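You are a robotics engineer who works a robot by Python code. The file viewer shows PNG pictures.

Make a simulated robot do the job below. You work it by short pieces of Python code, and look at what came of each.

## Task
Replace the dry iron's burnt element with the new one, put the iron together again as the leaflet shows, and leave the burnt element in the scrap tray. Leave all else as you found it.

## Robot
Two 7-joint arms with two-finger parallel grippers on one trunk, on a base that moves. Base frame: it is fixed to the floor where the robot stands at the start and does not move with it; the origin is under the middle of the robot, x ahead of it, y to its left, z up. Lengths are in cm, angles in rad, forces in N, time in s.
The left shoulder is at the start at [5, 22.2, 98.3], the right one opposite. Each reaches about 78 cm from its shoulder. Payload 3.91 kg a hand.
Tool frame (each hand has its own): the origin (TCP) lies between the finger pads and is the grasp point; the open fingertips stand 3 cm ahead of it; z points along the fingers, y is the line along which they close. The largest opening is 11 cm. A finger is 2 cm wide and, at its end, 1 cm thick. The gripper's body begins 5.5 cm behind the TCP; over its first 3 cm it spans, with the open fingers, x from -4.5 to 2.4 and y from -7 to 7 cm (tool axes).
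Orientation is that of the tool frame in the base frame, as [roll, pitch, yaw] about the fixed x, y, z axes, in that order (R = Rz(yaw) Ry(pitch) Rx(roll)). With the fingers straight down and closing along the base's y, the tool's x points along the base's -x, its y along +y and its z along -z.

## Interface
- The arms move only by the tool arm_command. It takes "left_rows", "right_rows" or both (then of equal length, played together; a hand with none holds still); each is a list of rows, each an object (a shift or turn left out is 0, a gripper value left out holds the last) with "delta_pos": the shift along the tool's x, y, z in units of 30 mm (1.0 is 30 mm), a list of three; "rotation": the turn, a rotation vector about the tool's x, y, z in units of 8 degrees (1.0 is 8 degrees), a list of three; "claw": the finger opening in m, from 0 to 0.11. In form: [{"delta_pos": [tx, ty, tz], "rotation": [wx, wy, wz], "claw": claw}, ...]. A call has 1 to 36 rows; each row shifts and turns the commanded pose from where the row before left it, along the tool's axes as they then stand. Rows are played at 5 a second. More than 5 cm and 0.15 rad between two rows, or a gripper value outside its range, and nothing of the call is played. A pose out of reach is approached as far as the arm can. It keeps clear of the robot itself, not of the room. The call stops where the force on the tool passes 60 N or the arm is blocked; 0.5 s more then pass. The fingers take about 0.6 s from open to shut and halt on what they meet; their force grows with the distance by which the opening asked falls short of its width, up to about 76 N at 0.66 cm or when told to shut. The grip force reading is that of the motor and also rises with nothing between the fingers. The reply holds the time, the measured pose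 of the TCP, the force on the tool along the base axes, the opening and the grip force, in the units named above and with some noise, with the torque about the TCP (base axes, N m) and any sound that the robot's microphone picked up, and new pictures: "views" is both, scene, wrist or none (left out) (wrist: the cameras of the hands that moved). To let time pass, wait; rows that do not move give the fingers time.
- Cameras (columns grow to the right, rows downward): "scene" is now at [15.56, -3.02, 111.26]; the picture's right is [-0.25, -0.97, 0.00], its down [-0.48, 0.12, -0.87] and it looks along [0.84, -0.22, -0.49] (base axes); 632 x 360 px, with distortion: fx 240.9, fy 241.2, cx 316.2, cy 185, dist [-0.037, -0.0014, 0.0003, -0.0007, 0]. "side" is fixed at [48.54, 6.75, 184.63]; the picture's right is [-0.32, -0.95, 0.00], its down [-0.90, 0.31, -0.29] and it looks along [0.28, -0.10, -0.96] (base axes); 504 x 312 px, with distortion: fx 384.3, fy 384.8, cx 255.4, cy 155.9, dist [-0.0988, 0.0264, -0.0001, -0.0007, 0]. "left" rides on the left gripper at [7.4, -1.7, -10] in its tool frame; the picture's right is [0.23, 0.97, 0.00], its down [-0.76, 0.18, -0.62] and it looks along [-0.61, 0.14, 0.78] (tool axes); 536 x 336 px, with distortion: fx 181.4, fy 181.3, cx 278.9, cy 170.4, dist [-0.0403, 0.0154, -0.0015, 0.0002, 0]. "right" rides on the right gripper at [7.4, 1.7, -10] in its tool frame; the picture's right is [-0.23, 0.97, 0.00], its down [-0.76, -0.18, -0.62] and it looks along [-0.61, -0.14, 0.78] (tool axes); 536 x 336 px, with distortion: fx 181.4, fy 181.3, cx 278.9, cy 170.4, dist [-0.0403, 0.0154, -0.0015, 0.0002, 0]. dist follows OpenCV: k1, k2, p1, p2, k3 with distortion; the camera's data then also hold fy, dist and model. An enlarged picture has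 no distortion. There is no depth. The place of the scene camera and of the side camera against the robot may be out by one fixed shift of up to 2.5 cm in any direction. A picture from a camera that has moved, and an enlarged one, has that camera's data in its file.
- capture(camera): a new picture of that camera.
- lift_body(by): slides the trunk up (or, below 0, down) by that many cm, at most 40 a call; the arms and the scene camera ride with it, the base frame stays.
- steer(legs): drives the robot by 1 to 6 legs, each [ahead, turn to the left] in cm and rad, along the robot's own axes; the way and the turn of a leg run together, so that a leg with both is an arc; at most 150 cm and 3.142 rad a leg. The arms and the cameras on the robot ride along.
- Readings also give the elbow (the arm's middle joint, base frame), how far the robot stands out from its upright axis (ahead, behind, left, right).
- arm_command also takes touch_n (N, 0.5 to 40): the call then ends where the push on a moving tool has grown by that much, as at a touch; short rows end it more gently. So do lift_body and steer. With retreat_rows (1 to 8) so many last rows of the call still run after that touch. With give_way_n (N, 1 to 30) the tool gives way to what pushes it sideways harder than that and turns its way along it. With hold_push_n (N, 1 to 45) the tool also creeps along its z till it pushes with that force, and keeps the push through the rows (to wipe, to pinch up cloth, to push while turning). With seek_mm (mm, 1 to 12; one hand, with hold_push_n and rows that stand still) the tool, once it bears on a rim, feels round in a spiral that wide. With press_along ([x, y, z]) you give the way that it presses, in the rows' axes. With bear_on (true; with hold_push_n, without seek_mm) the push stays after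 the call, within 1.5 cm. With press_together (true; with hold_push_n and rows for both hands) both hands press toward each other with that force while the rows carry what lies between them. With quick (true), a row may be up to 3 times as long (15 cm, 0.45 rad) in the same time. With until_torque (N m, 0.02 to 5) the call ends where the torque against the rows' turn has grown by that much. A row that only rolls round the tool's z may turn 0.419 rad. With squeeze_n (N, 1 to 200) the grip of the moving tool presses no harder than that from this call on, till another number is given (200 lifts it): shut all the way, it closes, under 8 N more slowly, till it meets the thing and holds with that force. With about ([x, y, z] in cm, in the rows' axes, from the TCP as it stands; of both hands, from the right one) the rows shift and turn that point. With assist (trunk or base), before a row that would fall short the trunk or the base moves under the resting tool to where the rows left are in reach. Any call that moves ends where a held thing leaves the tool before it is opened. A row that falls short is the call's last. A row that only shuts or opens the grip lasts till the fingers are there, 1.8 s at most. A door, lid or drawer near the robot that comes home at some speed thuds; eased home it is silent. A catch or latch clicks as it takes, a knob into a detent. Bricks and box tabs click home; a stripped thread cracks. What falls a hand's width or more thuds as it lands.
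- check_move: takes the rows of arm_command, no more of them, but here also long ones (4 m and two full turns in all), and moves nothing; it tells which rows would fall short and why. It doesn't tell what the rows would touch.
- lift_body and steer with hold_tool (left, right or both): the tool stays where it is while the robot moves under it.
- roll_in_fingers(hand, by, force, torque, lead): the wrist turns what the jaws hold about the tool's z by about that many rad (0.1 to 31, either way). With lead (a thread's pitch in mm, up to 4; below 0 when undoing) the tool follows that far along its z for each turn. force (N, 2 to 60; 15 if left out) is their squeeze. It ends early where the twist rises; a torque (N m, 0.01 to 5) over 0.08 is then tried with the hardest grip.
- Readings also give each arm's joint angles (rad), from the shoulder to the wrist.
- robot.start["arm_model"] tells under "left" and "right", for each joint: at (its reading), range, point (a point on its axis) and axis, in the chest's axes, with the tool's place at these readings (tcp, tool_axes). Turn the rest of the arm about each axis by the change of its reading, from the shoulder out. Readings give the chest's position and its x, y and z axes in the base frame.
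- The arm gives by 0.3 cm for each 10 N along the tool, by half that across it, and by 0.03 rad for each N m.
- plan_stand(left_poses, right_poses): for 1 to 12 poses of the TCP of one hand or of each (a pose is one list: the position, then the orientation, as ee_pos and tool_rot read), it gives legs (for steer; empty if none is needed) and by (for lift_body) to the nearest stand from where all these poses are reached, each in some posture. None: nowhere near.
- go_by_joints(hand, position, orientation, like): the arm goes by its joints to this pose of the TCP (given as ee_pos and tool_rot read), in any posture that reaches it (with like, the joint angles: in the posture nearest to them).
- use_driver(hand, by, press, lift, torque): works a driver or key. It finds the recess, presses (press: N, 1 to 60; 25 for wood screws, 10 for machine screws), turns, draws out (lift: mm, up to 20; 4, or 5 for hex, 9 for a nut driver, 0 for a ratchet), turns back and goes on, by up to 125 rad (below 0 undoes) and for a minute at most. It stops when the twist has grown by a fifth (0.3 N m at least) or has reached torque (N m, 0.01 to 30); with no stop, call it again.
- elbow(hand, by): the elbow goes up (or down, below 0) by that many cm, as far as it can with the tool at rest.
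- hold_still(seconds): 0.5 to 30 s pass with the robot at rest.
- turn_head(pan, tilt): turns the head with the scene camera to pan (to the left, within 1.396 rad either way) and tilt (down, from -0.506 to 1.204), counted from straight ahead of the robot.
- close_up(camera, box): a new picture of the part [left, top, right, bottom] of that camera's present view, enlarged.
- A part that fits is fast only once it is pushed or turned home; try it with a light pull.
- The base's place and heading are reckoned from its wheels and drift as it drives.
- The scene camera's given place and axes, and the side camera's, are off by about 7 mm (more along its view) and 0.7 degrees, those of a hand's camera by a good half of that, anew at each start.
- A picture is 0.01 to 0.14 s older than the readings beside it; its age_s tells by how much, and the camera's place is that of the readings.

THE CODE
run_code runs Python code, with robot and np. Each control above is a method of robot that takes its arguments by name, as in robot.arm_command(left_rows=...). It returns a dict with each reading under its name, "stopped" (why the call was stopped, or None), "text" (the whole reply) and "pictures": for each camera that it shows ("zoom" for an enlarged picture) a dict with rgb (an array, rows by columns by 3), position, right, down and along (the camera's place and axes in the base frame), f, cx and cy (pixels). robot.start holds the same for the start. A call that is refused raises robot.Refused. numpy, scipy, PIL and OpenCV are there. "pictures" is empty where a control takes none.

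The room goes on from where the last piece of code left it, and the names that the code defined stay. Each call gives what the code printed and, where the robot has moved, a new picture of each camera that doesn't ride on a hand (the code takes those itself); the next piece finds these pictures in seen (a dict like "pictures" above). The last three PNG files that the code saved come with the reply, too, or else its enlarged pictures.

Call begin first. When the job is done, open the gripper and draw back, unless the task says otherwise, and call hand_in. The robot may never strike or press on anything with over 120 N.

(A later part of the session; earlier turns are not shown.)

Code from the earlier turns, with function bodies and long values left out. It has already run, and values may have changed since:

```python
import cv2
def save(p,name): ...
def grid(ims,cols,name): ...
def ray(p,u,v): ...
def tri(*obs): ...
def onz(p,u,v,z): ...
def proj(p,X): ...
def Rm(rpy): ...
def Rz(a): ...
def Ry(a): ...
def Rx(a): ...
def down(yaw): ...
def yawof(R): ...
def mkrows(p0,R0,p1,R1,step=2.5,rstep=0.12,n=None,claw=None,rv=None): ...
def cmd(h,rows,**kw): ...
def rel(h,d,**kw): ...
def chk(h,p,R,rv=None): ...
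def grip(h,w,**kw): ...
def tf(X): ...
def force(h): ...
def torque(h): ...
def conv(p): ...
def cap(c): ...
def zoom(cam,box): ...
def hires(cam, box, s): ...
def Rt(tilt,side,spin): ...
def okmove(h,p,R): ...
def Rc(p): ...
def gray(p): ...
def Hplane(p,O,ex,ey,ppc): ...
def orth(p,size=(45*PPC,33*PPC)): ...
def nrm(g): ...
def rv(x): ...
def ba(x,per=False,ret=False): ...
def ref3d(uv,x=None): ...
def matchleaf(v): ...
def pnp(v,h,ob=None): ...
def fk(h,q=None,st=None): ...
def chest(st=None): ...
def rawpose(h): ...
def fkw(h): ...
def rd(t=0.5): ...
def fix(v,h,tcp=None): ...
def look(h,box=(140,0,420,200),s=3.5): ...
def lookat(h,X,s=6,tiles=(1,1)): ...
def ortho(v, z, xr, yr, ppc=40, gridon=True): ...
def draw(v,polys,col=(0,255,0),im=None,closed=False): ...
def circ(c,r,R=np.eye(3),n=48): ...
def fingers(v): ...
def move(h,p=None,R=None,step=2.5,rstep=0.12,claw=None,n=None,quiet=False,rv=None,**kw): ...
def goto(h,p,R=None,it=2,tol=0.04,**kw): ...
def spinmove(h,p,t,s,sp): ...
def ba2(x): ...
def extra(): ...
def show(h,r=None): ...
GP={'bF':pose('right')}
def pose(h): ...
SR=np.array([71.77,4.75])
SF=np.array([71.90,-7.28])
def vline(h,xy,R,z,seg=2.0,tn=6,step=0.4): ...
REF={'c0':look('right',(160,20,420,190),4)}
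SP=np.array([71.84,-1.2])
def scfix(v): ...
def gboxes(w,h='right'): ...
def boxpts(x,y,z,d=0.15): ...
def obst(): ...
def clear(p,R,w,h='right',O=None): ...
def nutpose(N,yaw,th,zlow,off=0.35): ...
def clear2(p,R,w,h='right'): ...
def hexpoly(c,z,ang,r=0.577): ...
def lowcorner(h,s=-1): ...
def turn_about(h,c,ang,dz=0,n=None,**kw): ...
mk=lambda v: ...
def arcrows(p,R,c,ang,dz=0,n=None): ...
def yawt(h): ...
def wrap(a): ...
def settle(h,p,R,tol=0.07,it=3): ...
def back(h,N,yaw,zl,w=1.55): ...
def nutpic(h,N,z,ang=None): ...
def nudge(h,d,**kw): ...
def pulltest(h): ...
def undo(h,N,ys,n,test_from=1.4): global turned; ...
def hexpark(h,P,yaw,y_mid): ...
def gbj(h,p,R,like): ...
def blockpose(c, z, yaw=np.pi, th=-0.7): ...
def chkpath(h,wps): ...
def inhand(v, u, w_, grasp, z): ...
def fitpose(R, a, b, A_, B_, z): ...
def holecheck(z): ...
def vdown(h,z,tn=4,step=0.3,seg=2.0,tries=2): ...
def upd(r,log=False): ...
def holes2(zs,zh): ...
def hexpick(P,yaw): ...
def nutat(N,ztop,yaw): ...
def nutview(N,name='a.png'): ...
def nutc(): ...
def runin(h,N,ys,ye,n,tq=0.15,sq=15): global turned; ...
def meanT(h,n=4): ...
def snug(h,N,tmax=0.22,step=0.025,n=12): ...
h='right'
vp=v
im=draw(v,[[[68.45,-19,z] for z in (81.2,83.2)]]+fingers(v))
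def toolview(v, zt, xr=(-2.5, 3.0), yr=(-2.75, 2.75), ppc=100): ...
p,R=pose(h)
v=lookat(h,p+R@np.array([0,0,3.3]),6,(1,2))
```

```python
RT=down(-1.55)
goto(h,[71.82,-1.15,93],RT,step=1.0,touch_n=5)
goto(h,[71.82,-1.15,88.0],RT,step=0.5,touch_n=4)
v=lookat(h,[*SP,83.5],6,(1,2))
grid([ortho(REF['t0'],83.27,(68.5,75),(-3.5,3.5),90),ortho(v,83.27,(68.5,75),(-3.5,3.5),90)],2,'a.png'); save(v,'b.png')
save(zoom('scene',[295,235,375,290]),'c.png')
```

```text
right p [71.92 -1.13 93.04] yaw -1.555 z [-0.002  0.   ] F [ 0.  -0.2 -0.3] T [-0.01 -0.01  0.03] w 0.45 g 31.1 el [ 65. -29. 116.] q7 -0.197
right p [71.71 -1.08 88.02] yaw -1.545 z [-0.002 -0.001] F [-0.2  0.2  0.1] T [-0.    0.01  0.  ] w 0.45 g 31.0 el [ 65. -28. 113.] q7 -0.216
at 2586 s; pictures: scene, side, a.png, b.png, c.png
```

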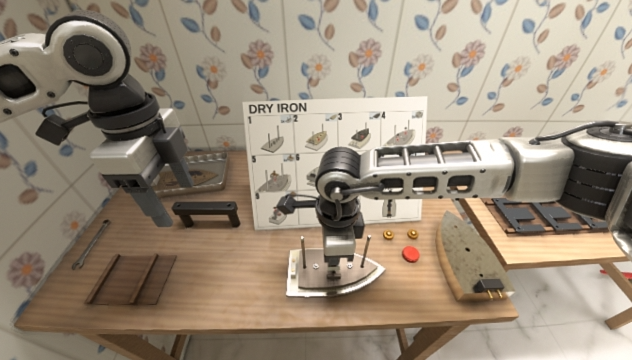

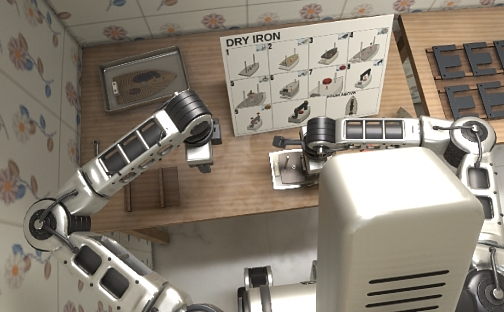

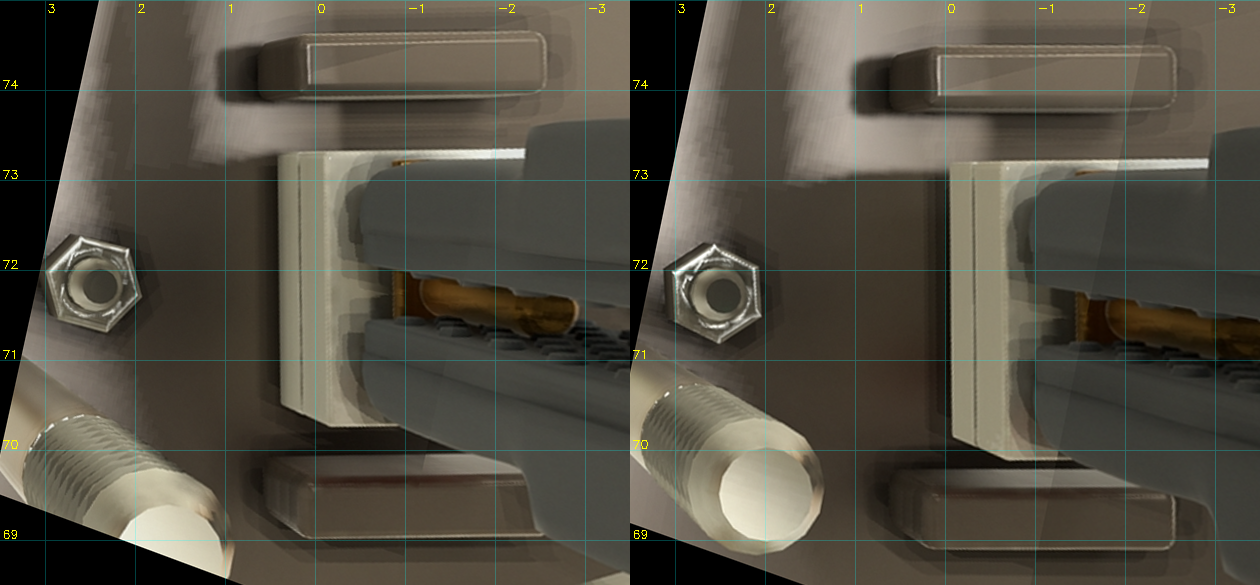

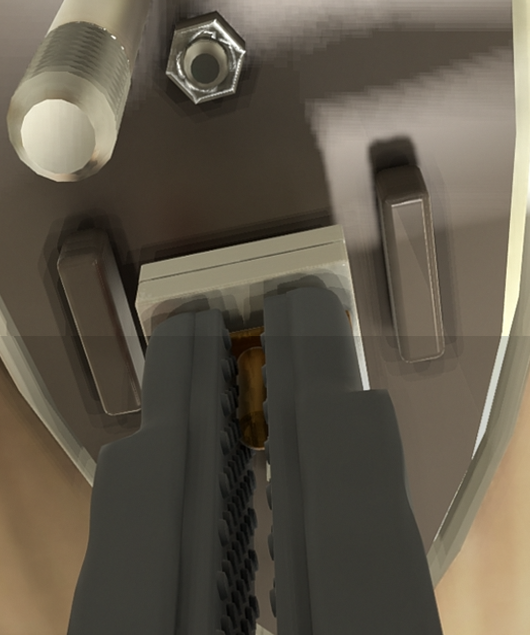

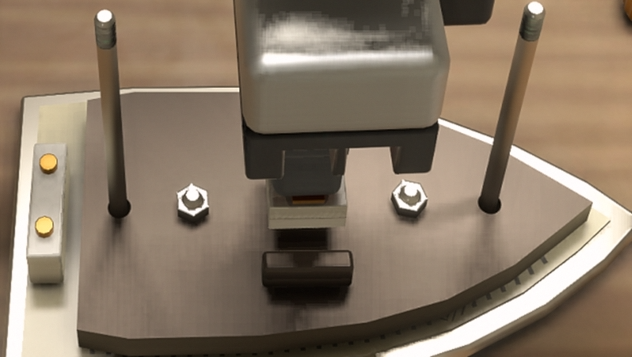

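```python
vdown(h,86.7,tn=4,step=0.12,seg=0.5,tries=1)
v=lookat(h,[*SP,83.5],6,(1,2))
grid([ortho(REF['t0'],83.27,(68.5,75),(-3.5,3.5),90),ortho(v,83.27,(68.5,75),(-3.5,3.5),90)],2,'a.png')
save(zoom('scene',[295,235,375,290]),'c.png')
```

```text
right p [71.8  -1.17 87.54] yaw -1.546 z [-0.    -0.002] F [ 0.2  0.2 -0. ] T [-0.    0.01  0.  ] w 0.45 g 30.8 el [ 64. -28. 113.] q7 -0.218
right p [71.71 -1.08 87.05] yaw -1.545 z [-0.001 -0.   ] F [ 0.7  0.3 -0.5] T [ 0.05 -0.03  0.03] w 0.45 g 31.4 el [ 65. -28. 113.] q7 -0.218
  >> ['heard: snap']
right p [71.79 -1.09 86.8 ] yaw -1.546 z [-0.001  0.001] F [-0.1  0.   0.2] T [ 0.05 -0.04 -0.01] w 0.45 g 31.5 el [ 65. -28. 113.] q7 -0.222
['heard: snap']
stopped
at 2592 s; pictures: scene, side, a.png, c.png
```

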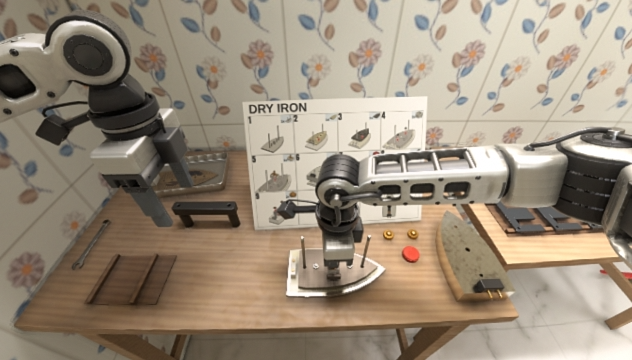

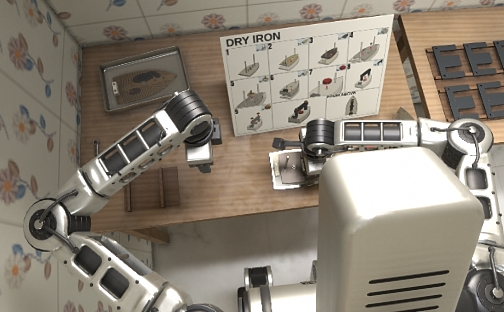

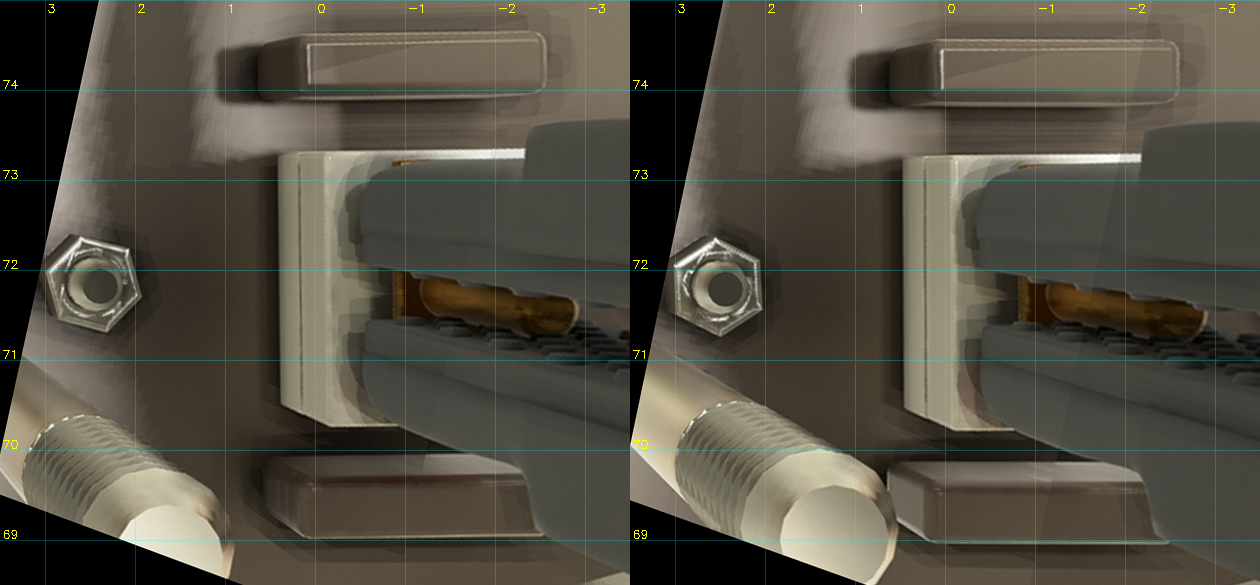

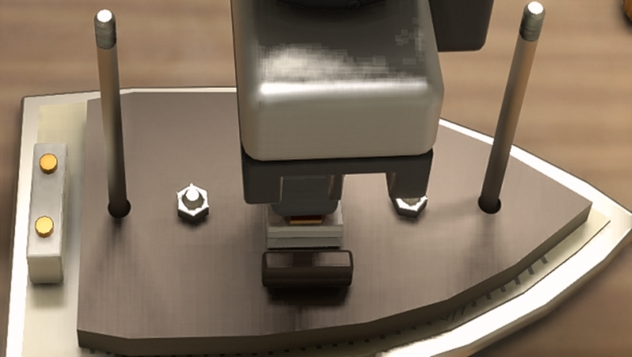

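```python
nudge(h,[0,0,-0.15]);show(h)
nudge(h,[0,0,-0.15]);show(h)
nudge(h,[0,0,0.3]);show(h)
nudge(h,[0,0,0.12]);rd(1);show(h)
```

```text
right p [71.76 -1.1  86.81] yaw -1.546 z [0.    0.001] F [-0.4 -1.2  4.8] T [0.02 0.01 0.  ] w 0.45 g 31.0 el [ 65. -28. 113.] q7 -0.223
right p [71.75 -1.1  86.81] yaw -1.546 z [0.    0.001] F [-1.1 -1.6  6.6] T [0.01 0.05 0.02] w 0.45 g 31.3 el [ 64. -28. 113.] q7 -0.223
right p [71.77 -1.08 86.8 ] yaw -1.546 z [-0.001  0.001] F [0.2 0.  0.1] T [ 0.02 -0.05  0.03] w 0.45 g 31.4 el [ 64. -28. 113.] q7 -0.222
right p [71.71 -1.04 86.82] yaw -1.546 z [0.    0.001] F [ 2.6  0.4 -2.8] T [ 0.05 -0.08  0.04] w 0.45 g 31.0 el [ 64. -28. 112.] q7 -0.218
at 2597 s; pictures: scene, side
```

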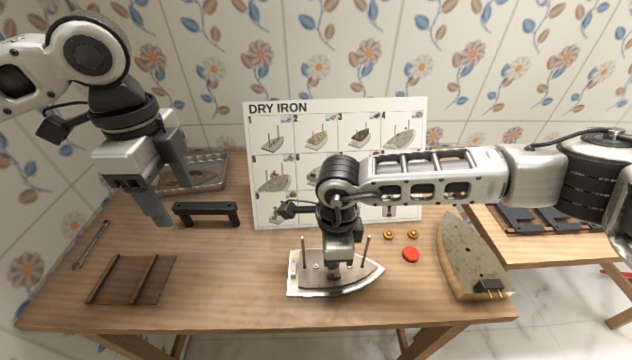

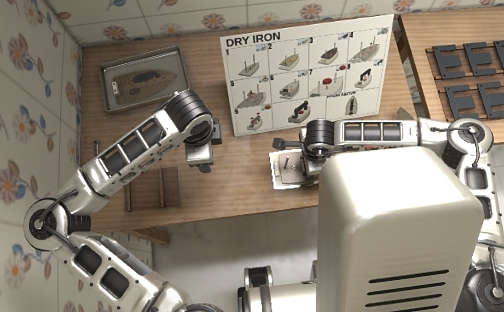

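```python
nudge(h,[0,0,-0.15]);show(h)
grip(h,2.0)
rel(h,[0,0,3],step=0.5,touch_n=4)
goto(h,[71.78,-1.15,99],down(-np.pi/2),step=1.5)
v=lookat(h,[*SP,85],6,(2,3)); REF['ta']=v; save(v,'a.png')
grid([REF['c0']['rgb'],REF['c1']['rgb']],1,'b.png')
save(zoom('scene',[420,195,540,305]),'c.png')
```

```text
right p [71.73 -1.1  86.81] yaw -1.546 z [-0.001 -0.001] F [-0.2 -0.6  2.6] T [-0.    0.01 -0.01] w 0.45 g 31.0 el [ 64. -28. 112.] q7 -0.222
right p [71.72 -1.06 86.81] yaw -1.546 z [-0.     0.001] F [-0.3 -0.1  2.3] T [-0.02  0.02 -0.03] w 1.98 g 0.2 el [ 64. -28. 112.] q7 -0.222
right p [71.72 -1.12 89.74] yaw -1.547 z [ 0. -0.] F [-0.4  0.7  0.6] T [ 0.03 -0.    0.  ] w 1.98 g 0.1 el [ 65. -28. 114.] q7 -0.209
right p [71.73 -1.03 98.95] yaw -1.571 z [-0.008  0.003] F [-0.1  0.3 -0.2] T [-0.01 -0.   -0.03] w 1.98 g 0.1 el [ 65. -29. 118.] q7 -0.175
at 2605 s; pictures: scene, side, a.png, b.png, c.png
```

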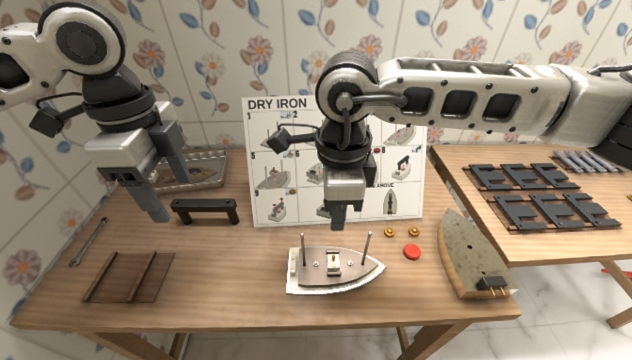

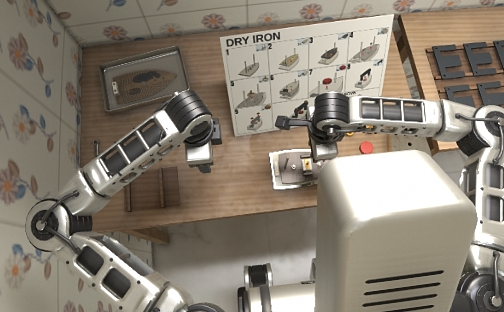

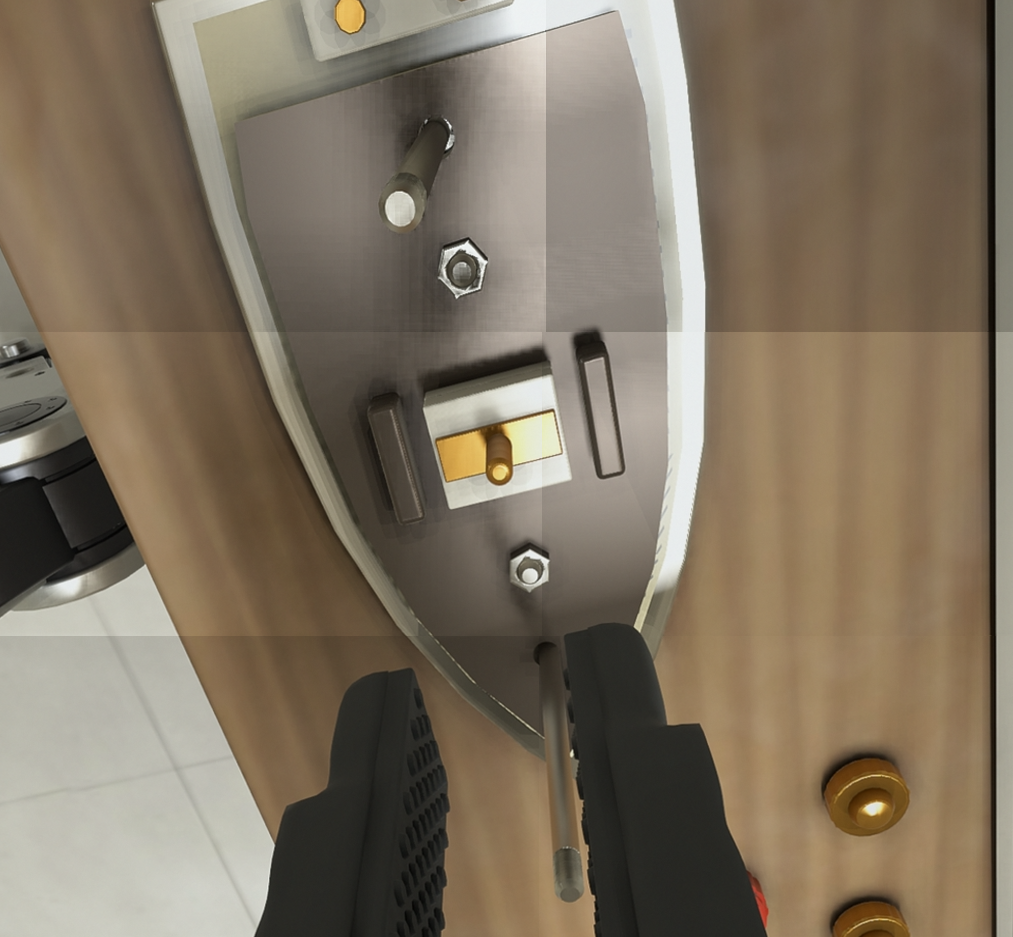

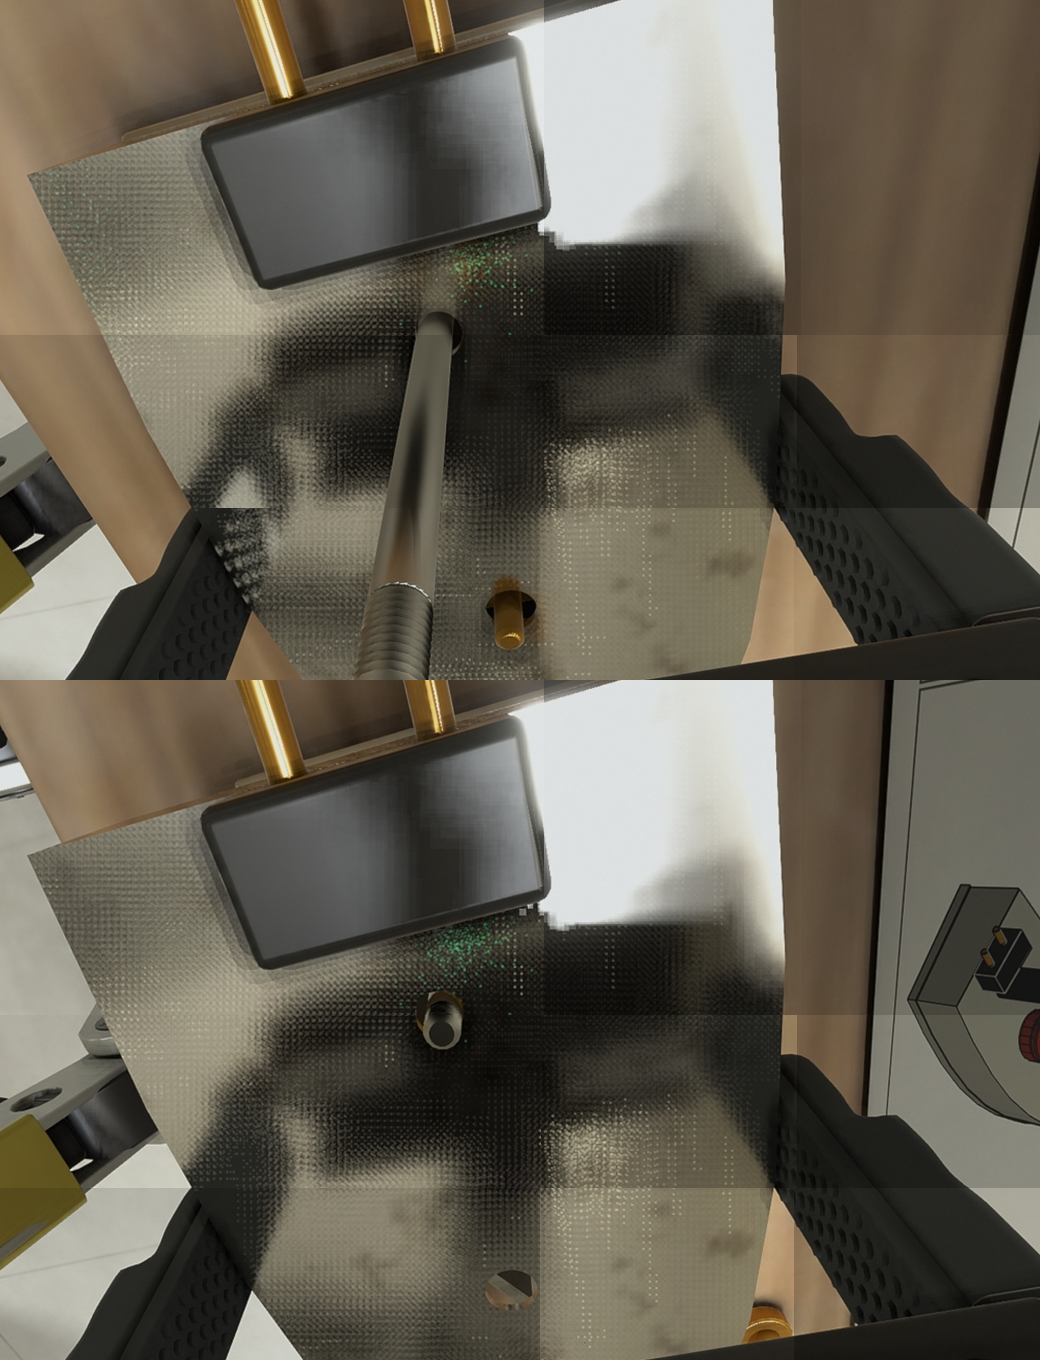

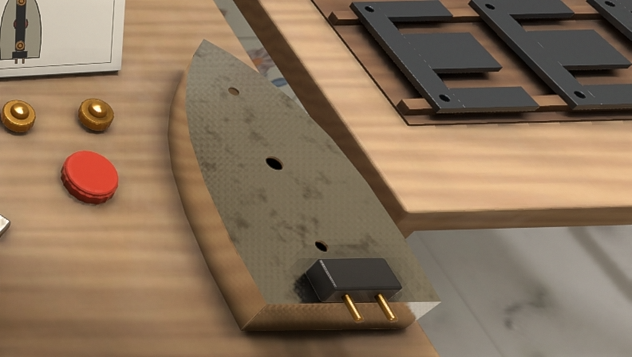

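```python
print(np.round(onz(v,399,207,92.6),2),np.round(onz(v,570,893,92.6),2),np.round(onz(v,500,471,85.4),2))
move(h,[72.5,-28,99],down(-np.pi/2),quiet=True,claw=11)
goto(h,[74.5,-30.26,96],down(0.0))
goto(h,[74.5,-30.26,89],down(0.0),step=1.5)
v=look(h,(120,0,440,230),3)
im=ortho(v,83.75,(61,79),(-38,-22),50)
save(im,'a.png'); save(draw(v,fingers(v)),'b.png')
```

```text
[71.63  4.83 92.6 ] [71.73 -7.23 92.6 ] [71.72 -1.09 85.4 ]
right p [ 74.52 -30.28  95.94] yaw -0.003 z [-0.002 -0.001] F [-0.3  0.1  0. ] T [ 0.01 -0.01  0.02] w 10.98 g 0.0 el [ 50. -46. 118.] q7 -2.503
right p [ 74.46 -30.3   89.11] yaw -0.003 z [ 0.006 -0.   ] F [-0.   0.4 -0.2] T [-0.02  0.02 -0.01] w 10.98 g 0.1 el [ 51. -45. 115.] q7 -2.505
at 2617 s; pictures: scene, side, a.png, b.png
```

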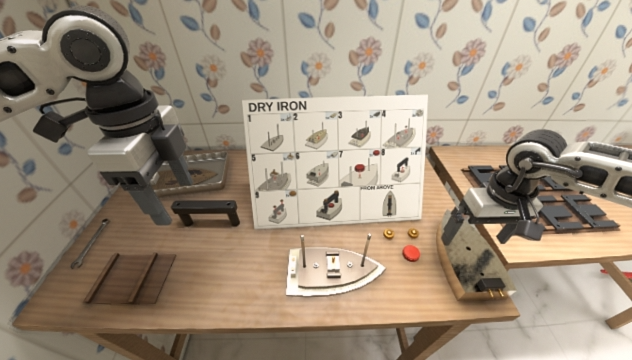

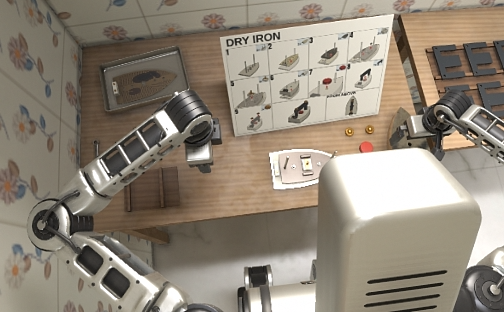

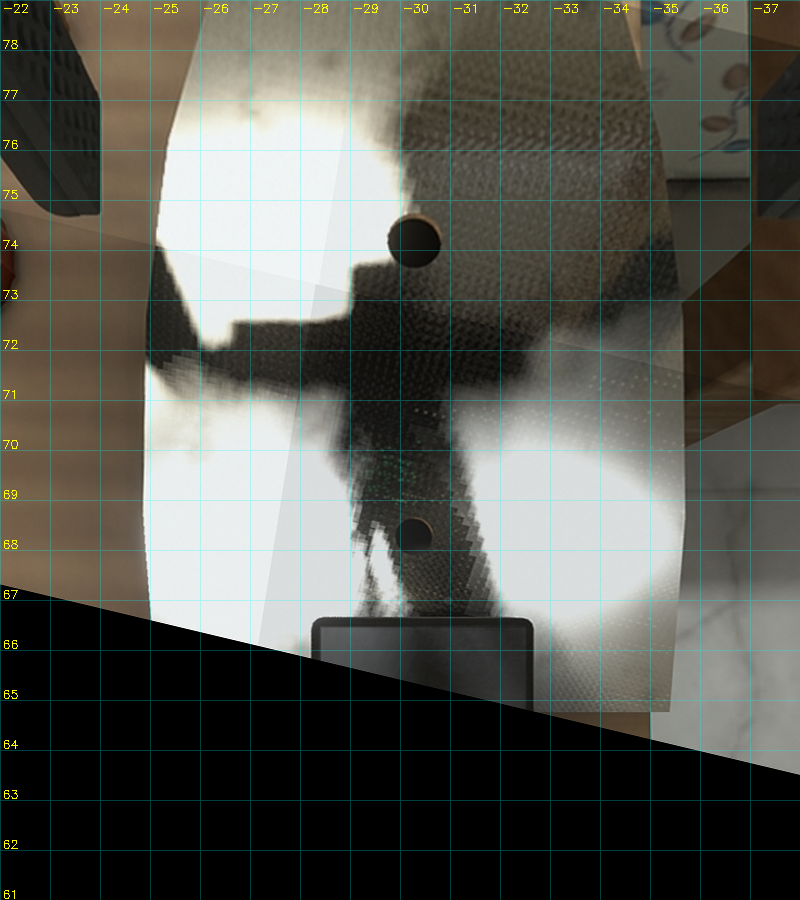

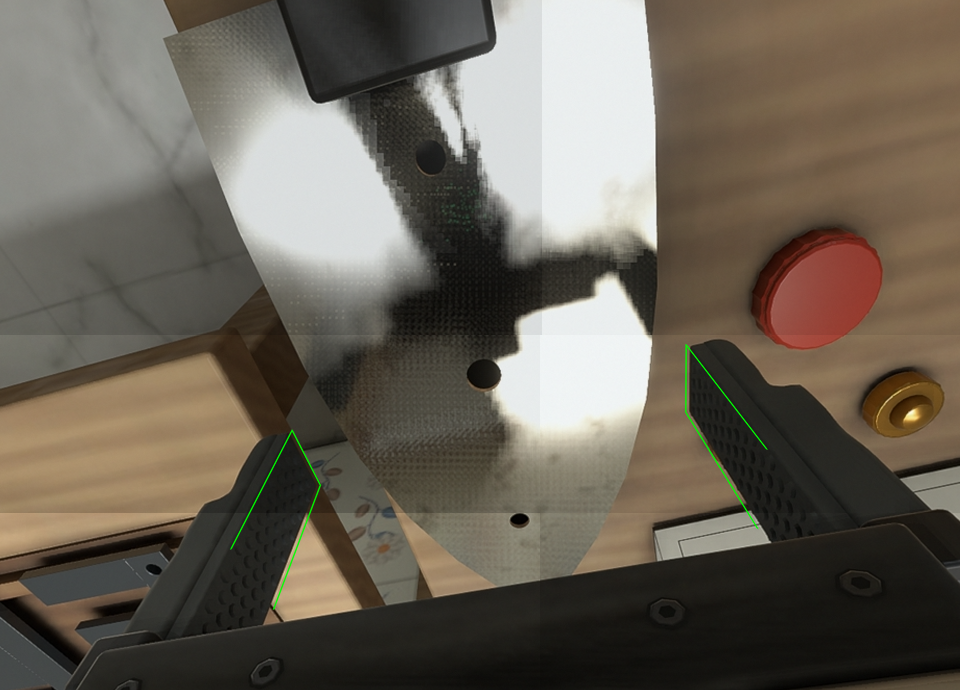

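```python
goto(h,[74.9,-30.27,87.3],down(0.0),step=0.6,touch_n=3)
goto(h,[74.9,-30.27,84.97],down(0.0),step=0.3,touch_n=3)
r=goto(h,[72.04,-30.27,84.97],down(0.0),step=0.3,touch_n=2)
v=look(h,(160,20,420,190),4); save(v,'a.png')
```

```text
right p [ 74.92 -30.19  87.42] yaw -0.004 z [ 0.006 -0.   ] F [ 0.1  0.1 -0.2] T [ 0.   -0.01  0.03] w 10.98 g 0.0 el [ 51. -45. 114.] q7 -2.51
right p [ 74.88 -30.26  84.98] yaw -0.002 z [-0.004  0.001] F [ 0.2 -0.   0.2] T [-0.02  0.01 -0.02] w 10.98 g 0.2 el [ 51. -45. 113.] q7 -2.524
right p [ 72.01 -30.23  84.92] yaw -0.003 z [-0.003  0.001] F [ 0.3 -0.4  0.2] T [ 0.01 -0.04  0.05] w 10.98 g 0.1 el [ 50. -45. 113.] q7 -2.468
at 2631 s; pictures: scene, side, a.png
```

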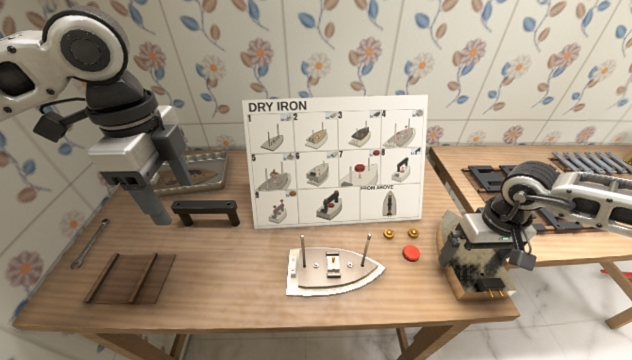

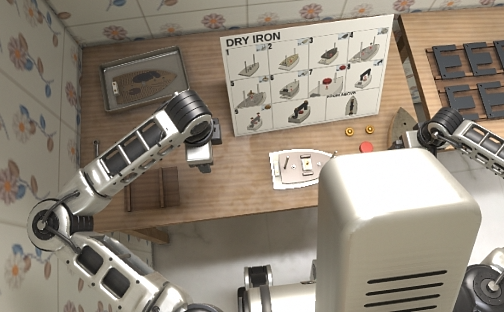

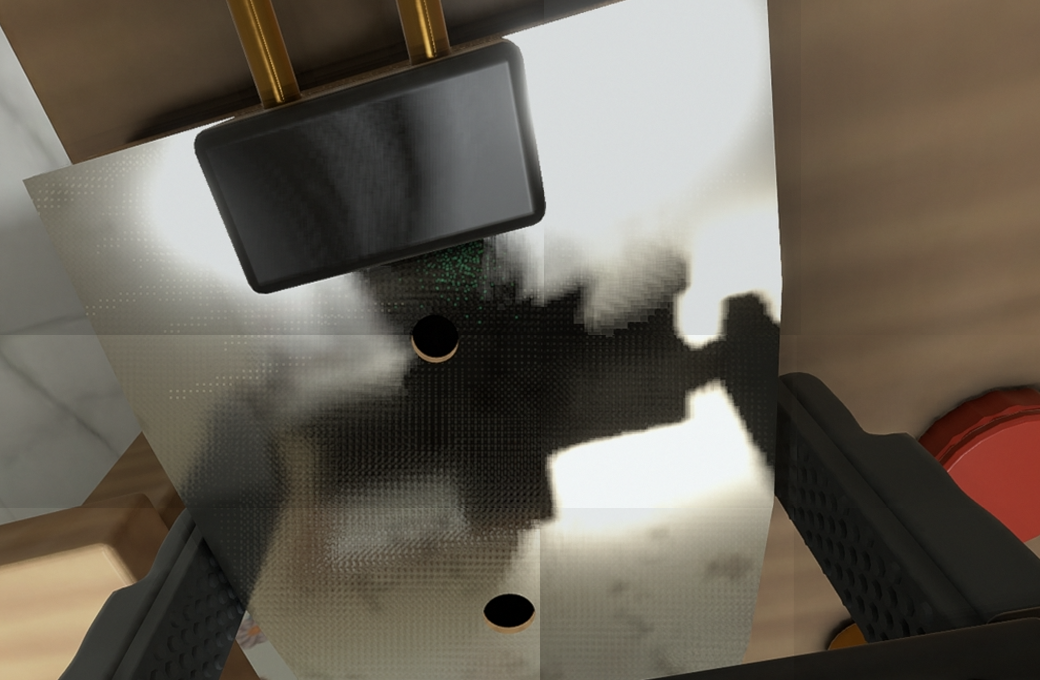

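```python
grip(h,0,squeeze_n=40); rd(); show(h)
GP['c2']=pose(h)
rel(h,[0,0,1.0],step=0.25); rd(); show(h)
v=look(h,(160,20,420,190),4); REF['c2']=v
grid([toolview(REF['c1'],1.22,(-3.5,8.5),(-6,6),50),toolview(v,1.22,(-3.5,8.5),(-6,6),50)],2,'a.png')
save(v,'b.png')
```

```text
right p [ 72.   -30.24  84.92] yaw -0.001 z [-0.003  0.001] F [ 0.1 -0.4  0.1] T [-0.05  0.26  0.02] w 10.69 g 41.8 el [ 50. -45. 113.] q7 -2.47
right p [ 71.99 -30.24  84.92] yaw -0.002 z [-0.003  0.001] F [-0.1 -0.3  0.4] T [-0.03  0.12  0.  ] w 10.69 g 41.0 el [ 50. -45. 113.] q7 -2.47
right p [ 72.06 -30.13  85.95] yaw -0.003 z [-0.005  0.001] F [-0.6  0.6 -3.7] T [-0.01  0.04  0.01] w 10.69 g 41.2 el [ 49. -46. 114.] q7 -2.466
right p [ 72.05 -30.13  85.96] yaw -0.003 z [-0.005  0.001] F [ 0.1  0.1 -2.8] T [0.02 0.   0.02] w 10.69 g 41.1 el [ 49. -46. 114.] q7 -2.466
at 2634 s; pictures: scene, side, a.png, b.png
```

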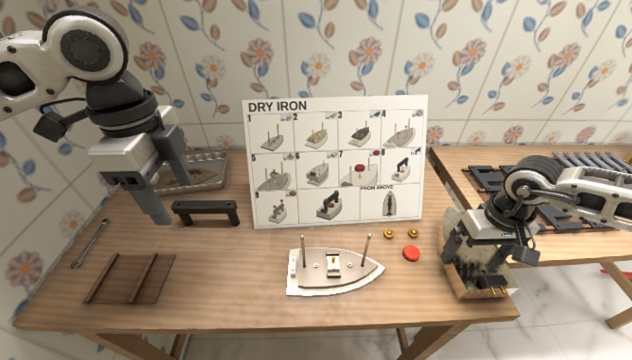

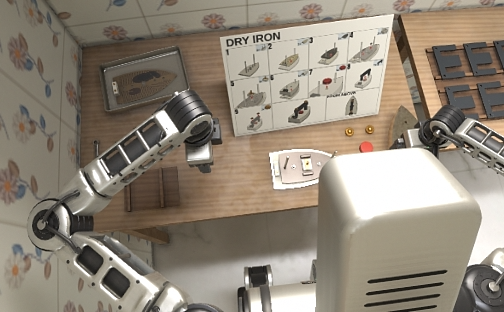

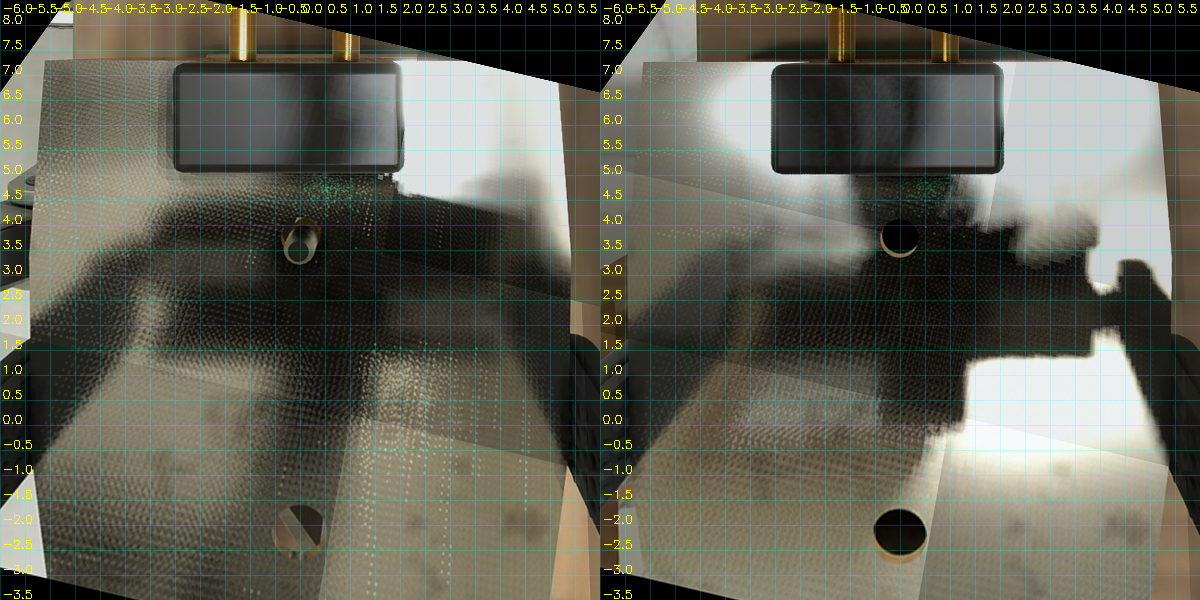

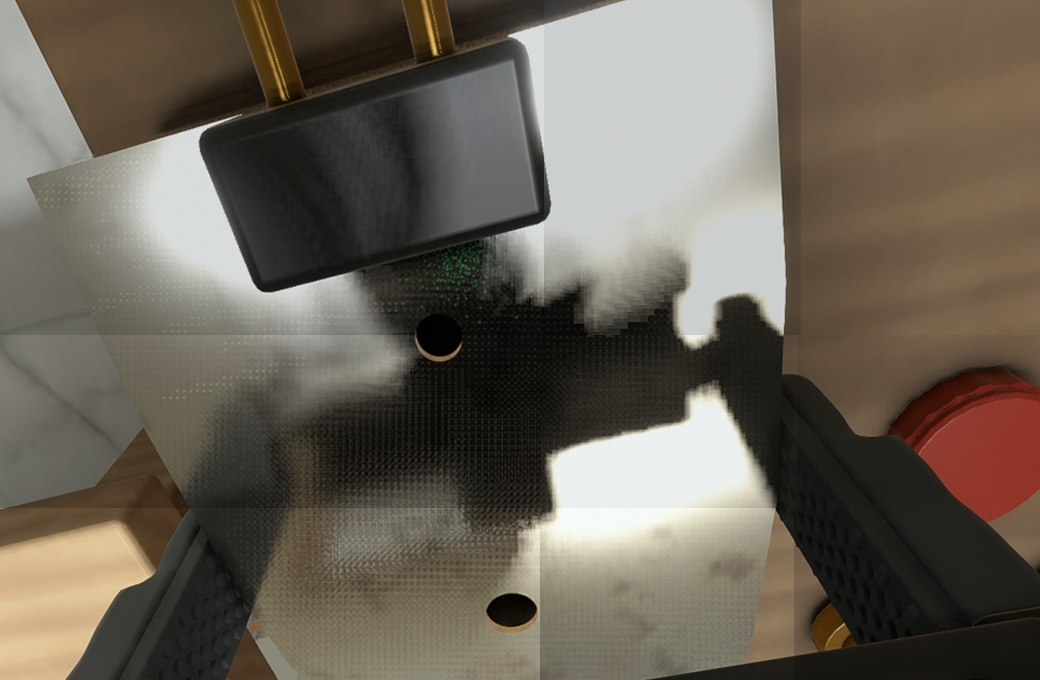

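```python
move(h,[71.5,-30.2,99.6],down(0),step=1.2)
move(h,[71.5,-30.2,99.6],down(-np.pi/2),rstep=0.07)
move(h,[71.72,1.0,99.6],down(-1.56),step=1.5)
goto(h,[71.68,1.03,99.0],down(-1.56))
v=look(h,(160,20,420,190),4)
grid([toolview(REF['c2'],1.22,(-3.5,8.5),(-6,6),50),toolview(v,1.22,(-3.5,8.5),(-6,6),50)],2,'a.png')
save(zoom('scene',[260,160,410,305]),'c.png')
```

```text
right p [ 71.37 -30.32  99.77] yaw -0.004 z [0.003 0.   ] F [-0.1  0.5 -2.1] T [-0.01 -0.03  0.02] w 10.69 g 41.4 el [ 48. -47. 117.] q7 -2.452
right p [ 71.5  -30.25  99.5 ] yaw -1.563 z [-0.002  0.003] F [-0.   0.5 -3.6] T [ 0.04  0.04 -0.01] w 10.69 g 41.6 el [ 48. -47. 117.] q7 -0.895
right p [71.96  1.19 99.3 ] yaw -1.562 z [-0.002  0.002] F [ 0.7  0.1 -2.7] T [ 0.05 -0.02 -0.01] w 10.69 g 41.0 el [ 66. -27. 116.] q7 -0.164
right p [71.67  1.05 99.04] yaw -1.564 z [ 0.008 -0.006] F [-0.1  0.4 -2.8] T [ 0.04 -0.01  0.01] w 10.69 g 41.7 el [ 66. -27. 115.] q7 -0.15
at 2650 s; pictures: scene, side, a.png, c.png
```

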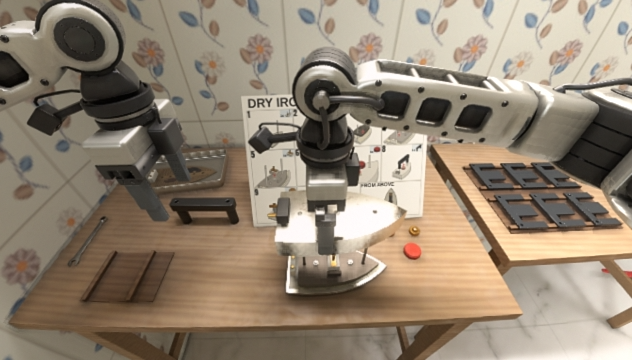

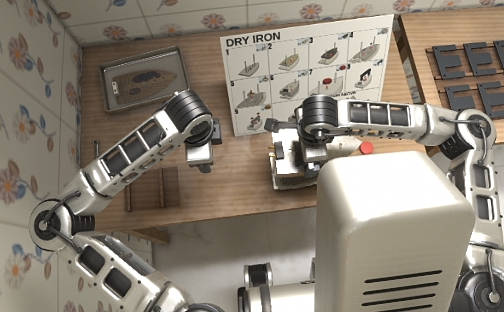

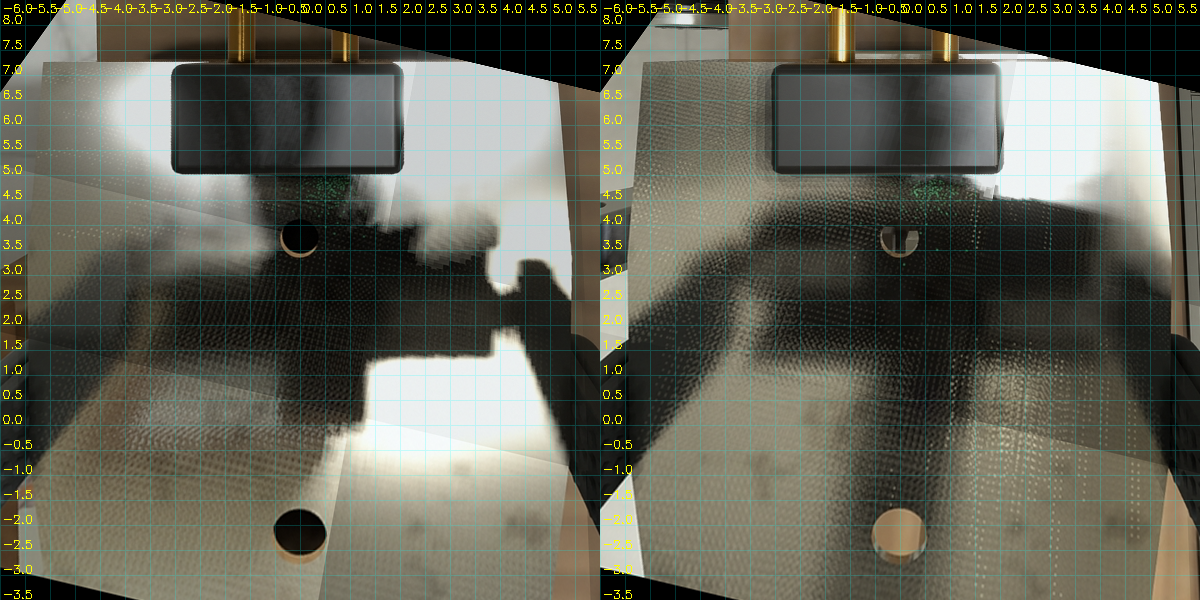

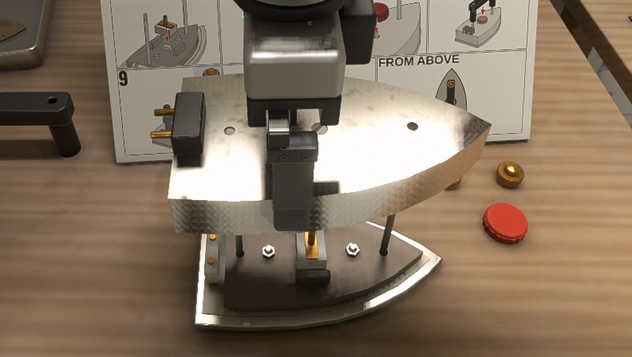

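```python
RC=down(-1.562)
goto(h,[71.68,1.03,96.0],RC,step=0.5,touch_n=3)
goto(h,[71.68,1.03,94.3],RC,step=0.3,touch_n=3)
def covlook():
    p,R=pose(h);zt=(p+R@np.array([3.75,0,1.22]))[2]
    a=lookat('right',[*SR,92.6],6)
    S=SR
    ims=[ortho(a,z,(S[0]-1,S[0]+1),(S[1]-1,S[1]+1),165) for z in(92.6,zt)]
    X=p+R@np.array([-8.27,0,1.22]);sc=conv(robot.capture(camera='scene')['pictures']['scene']);u,w=proj(sc,X)
    b=zoom('scene',[u-26,w-15,u+26,w+15])
    ims+= [ortho(b,z,(SF[0]-2,SF[0]+2),(SF[1]-2,SF[1]+2),82) for z in(zt,)]
    grid(ims,3,'a.png');save(b,'b.png')
    print('holes',np.round(p+R@np.array([3.75,0,1.22]),2),np.round(X,2))
covlook()
```

```text
right p [71.69  1.08 96.07] yaw -1.562 z [-0.002 -0.004] F [ 0.1  0.2 -2.7] T [ 0.01  0.01 -0.01] w 10.69 g 41.6 el [ 65. -27. 114.] q7 -0.166
right p [71.67  1.03 94.29] yaw -1.561 z [-0.003  0.004] F [-0.1  0.  -2.8] T [0. 0. 0.] w 10.69 g 40.7 el [ 65. -27. 113.] q7 -0.175
holes [71.62  4.78 93.08] [71.75 -7.24 93.03]
at 2658 s; pictures: scene, side, a.png, b.png
```

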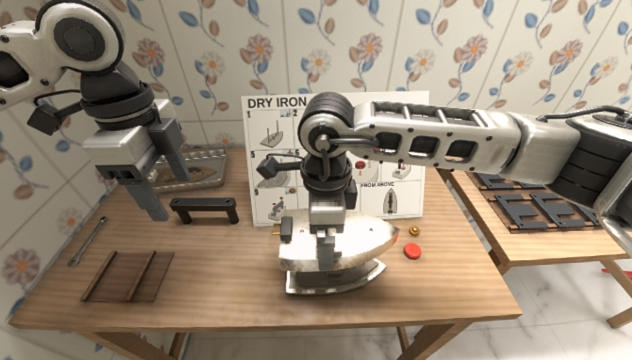

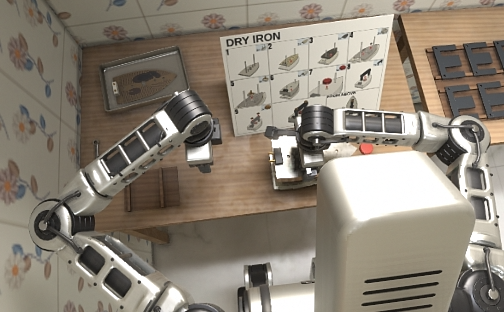

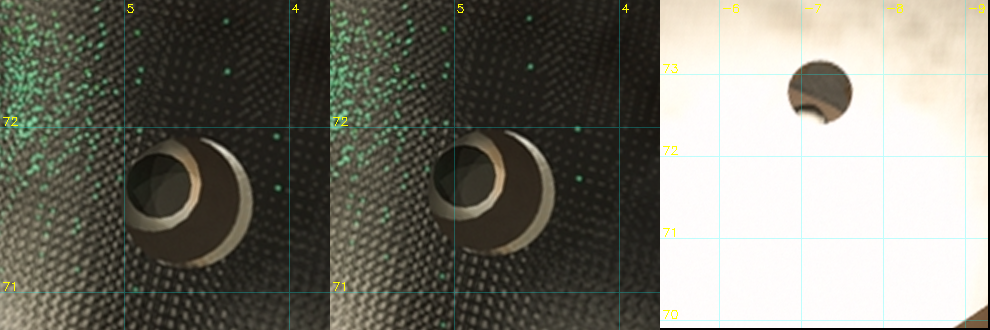

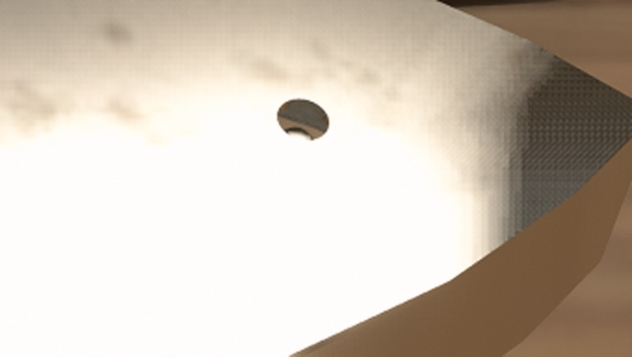

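```python
ok=vdown(h,93.1,tn=3,step=0.12,seg=0.6,tries=1)
covlook()
```

```text
right p [71.8   0.93 93.63] yaw -1.563 z [-0.001  0.004] F [-0.2 -0.4 -3.1] T [ 0.    0.   -0.03] w 10.69 g 41.3 el [ 65. -27. 112.] q7 -0.178
right p [71.72  1.06 93.04] yaw -1.562 z [-0.003  0.004] F [-0.1  0.5 -2.8] T [-0.01 -0.    0.  ] w 10.69 g 41.5 el [ 65. -27. 113.] q7 -0.18
holes [71.68  4.82 91.84] [71.79 -7.2  91.79]
at 2662 s; pictures: scene, side, a.png, b.png
```

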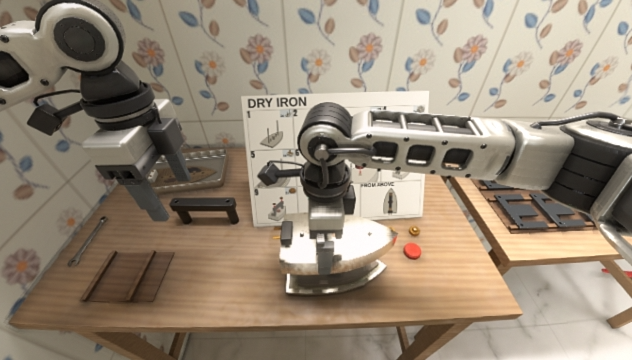

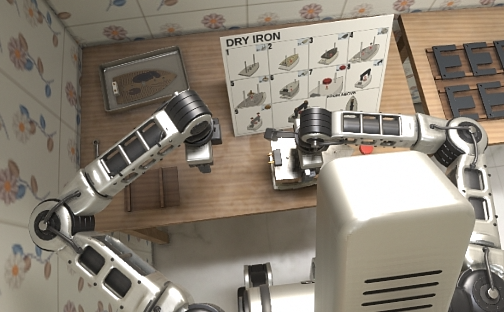

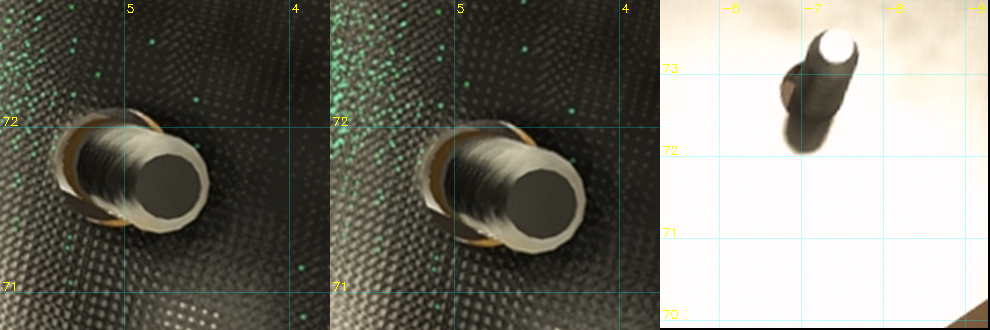

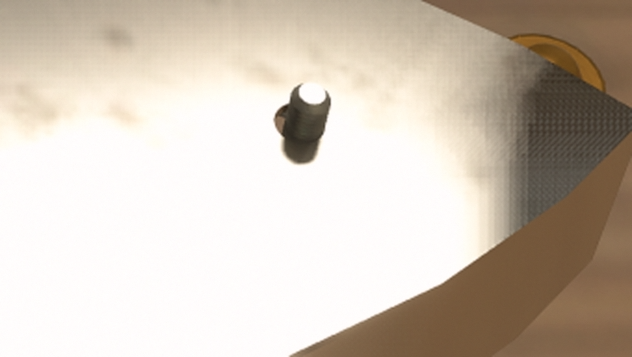

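```python
ok=vdown(h,87.2,tn=4,step=0.25,seg=1.5,tries=1)
if ok: ok=vdown(h,85.5,tn=4,step=0.12,seg=0.6,tries=1)
v=look(h,(160,20,420,190),4); save(v,'a.png')
save(zoom('scene',[270,205,400,305]),'c.png')
```

```text
right p [71.7   0.96 91.65] yaw -1.563 z [-0.004  0.005] F [-0.3  0.3 -3. ] T [0.05 0.02 0.  ] w 10.69 g 41.4 el [ 65. -27. 111.] q7 -0.183
right p [71.69  0.95 90.13] yaw -1.565 z [-0.004  0.004] F [-0.2 -0.3 -3.2] T [0.02 0.   0.03] w 10.69 g 41.3 el [ 64. -27. 111.] q7 -0.188
right p [71.71  0.98 88.7 ] yaw -1.562 z [-0.002  0.005] F [ 0.5 -0.2 -3.2] T [-0.01  0.01  0.  ] w 10.69 g 41.6 el [ 64. -27. 110.] q7 -0.197
right p [71.68  1.06 87.07] yaw -1.562 z [-0.004  0.005] F [-0.4  0.2 -3.3] T [ 0.    0.03 -0.01] w 10.69 g 41.3 el [ 64. -27. 110.] q7 -0.204
right p [71.73  1.05 86.52] yaw -1.562 z [-0.003  0.005] F [ 0.3  0.2 -3.6] T [0.02 0.01 0.  ] w 10.69 g 41.8 el [ 64. -27. 109.] q7 -0.208
right p [71.65  1.06 85.88] yaw -1.563 z [-0.004  0.005] F [-0.   0.3 -2.9] T [-0.01 -0.02  0.05] w 10.69 g 41.8 el [ 64. -27. 109.] q7 -0.209
right p [71.69  1.1  85.72] yaw -1.562 z [-0.002  0.005] F [ 0.3  0.2 -2.7] T [-0.01 -0.02  0.  ] w 10.69 g 41.5 el [ 64. -26. 109.] q7 -0.211
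stopped
at 2676 s; pictures: scene, side, a.png, c.png
```

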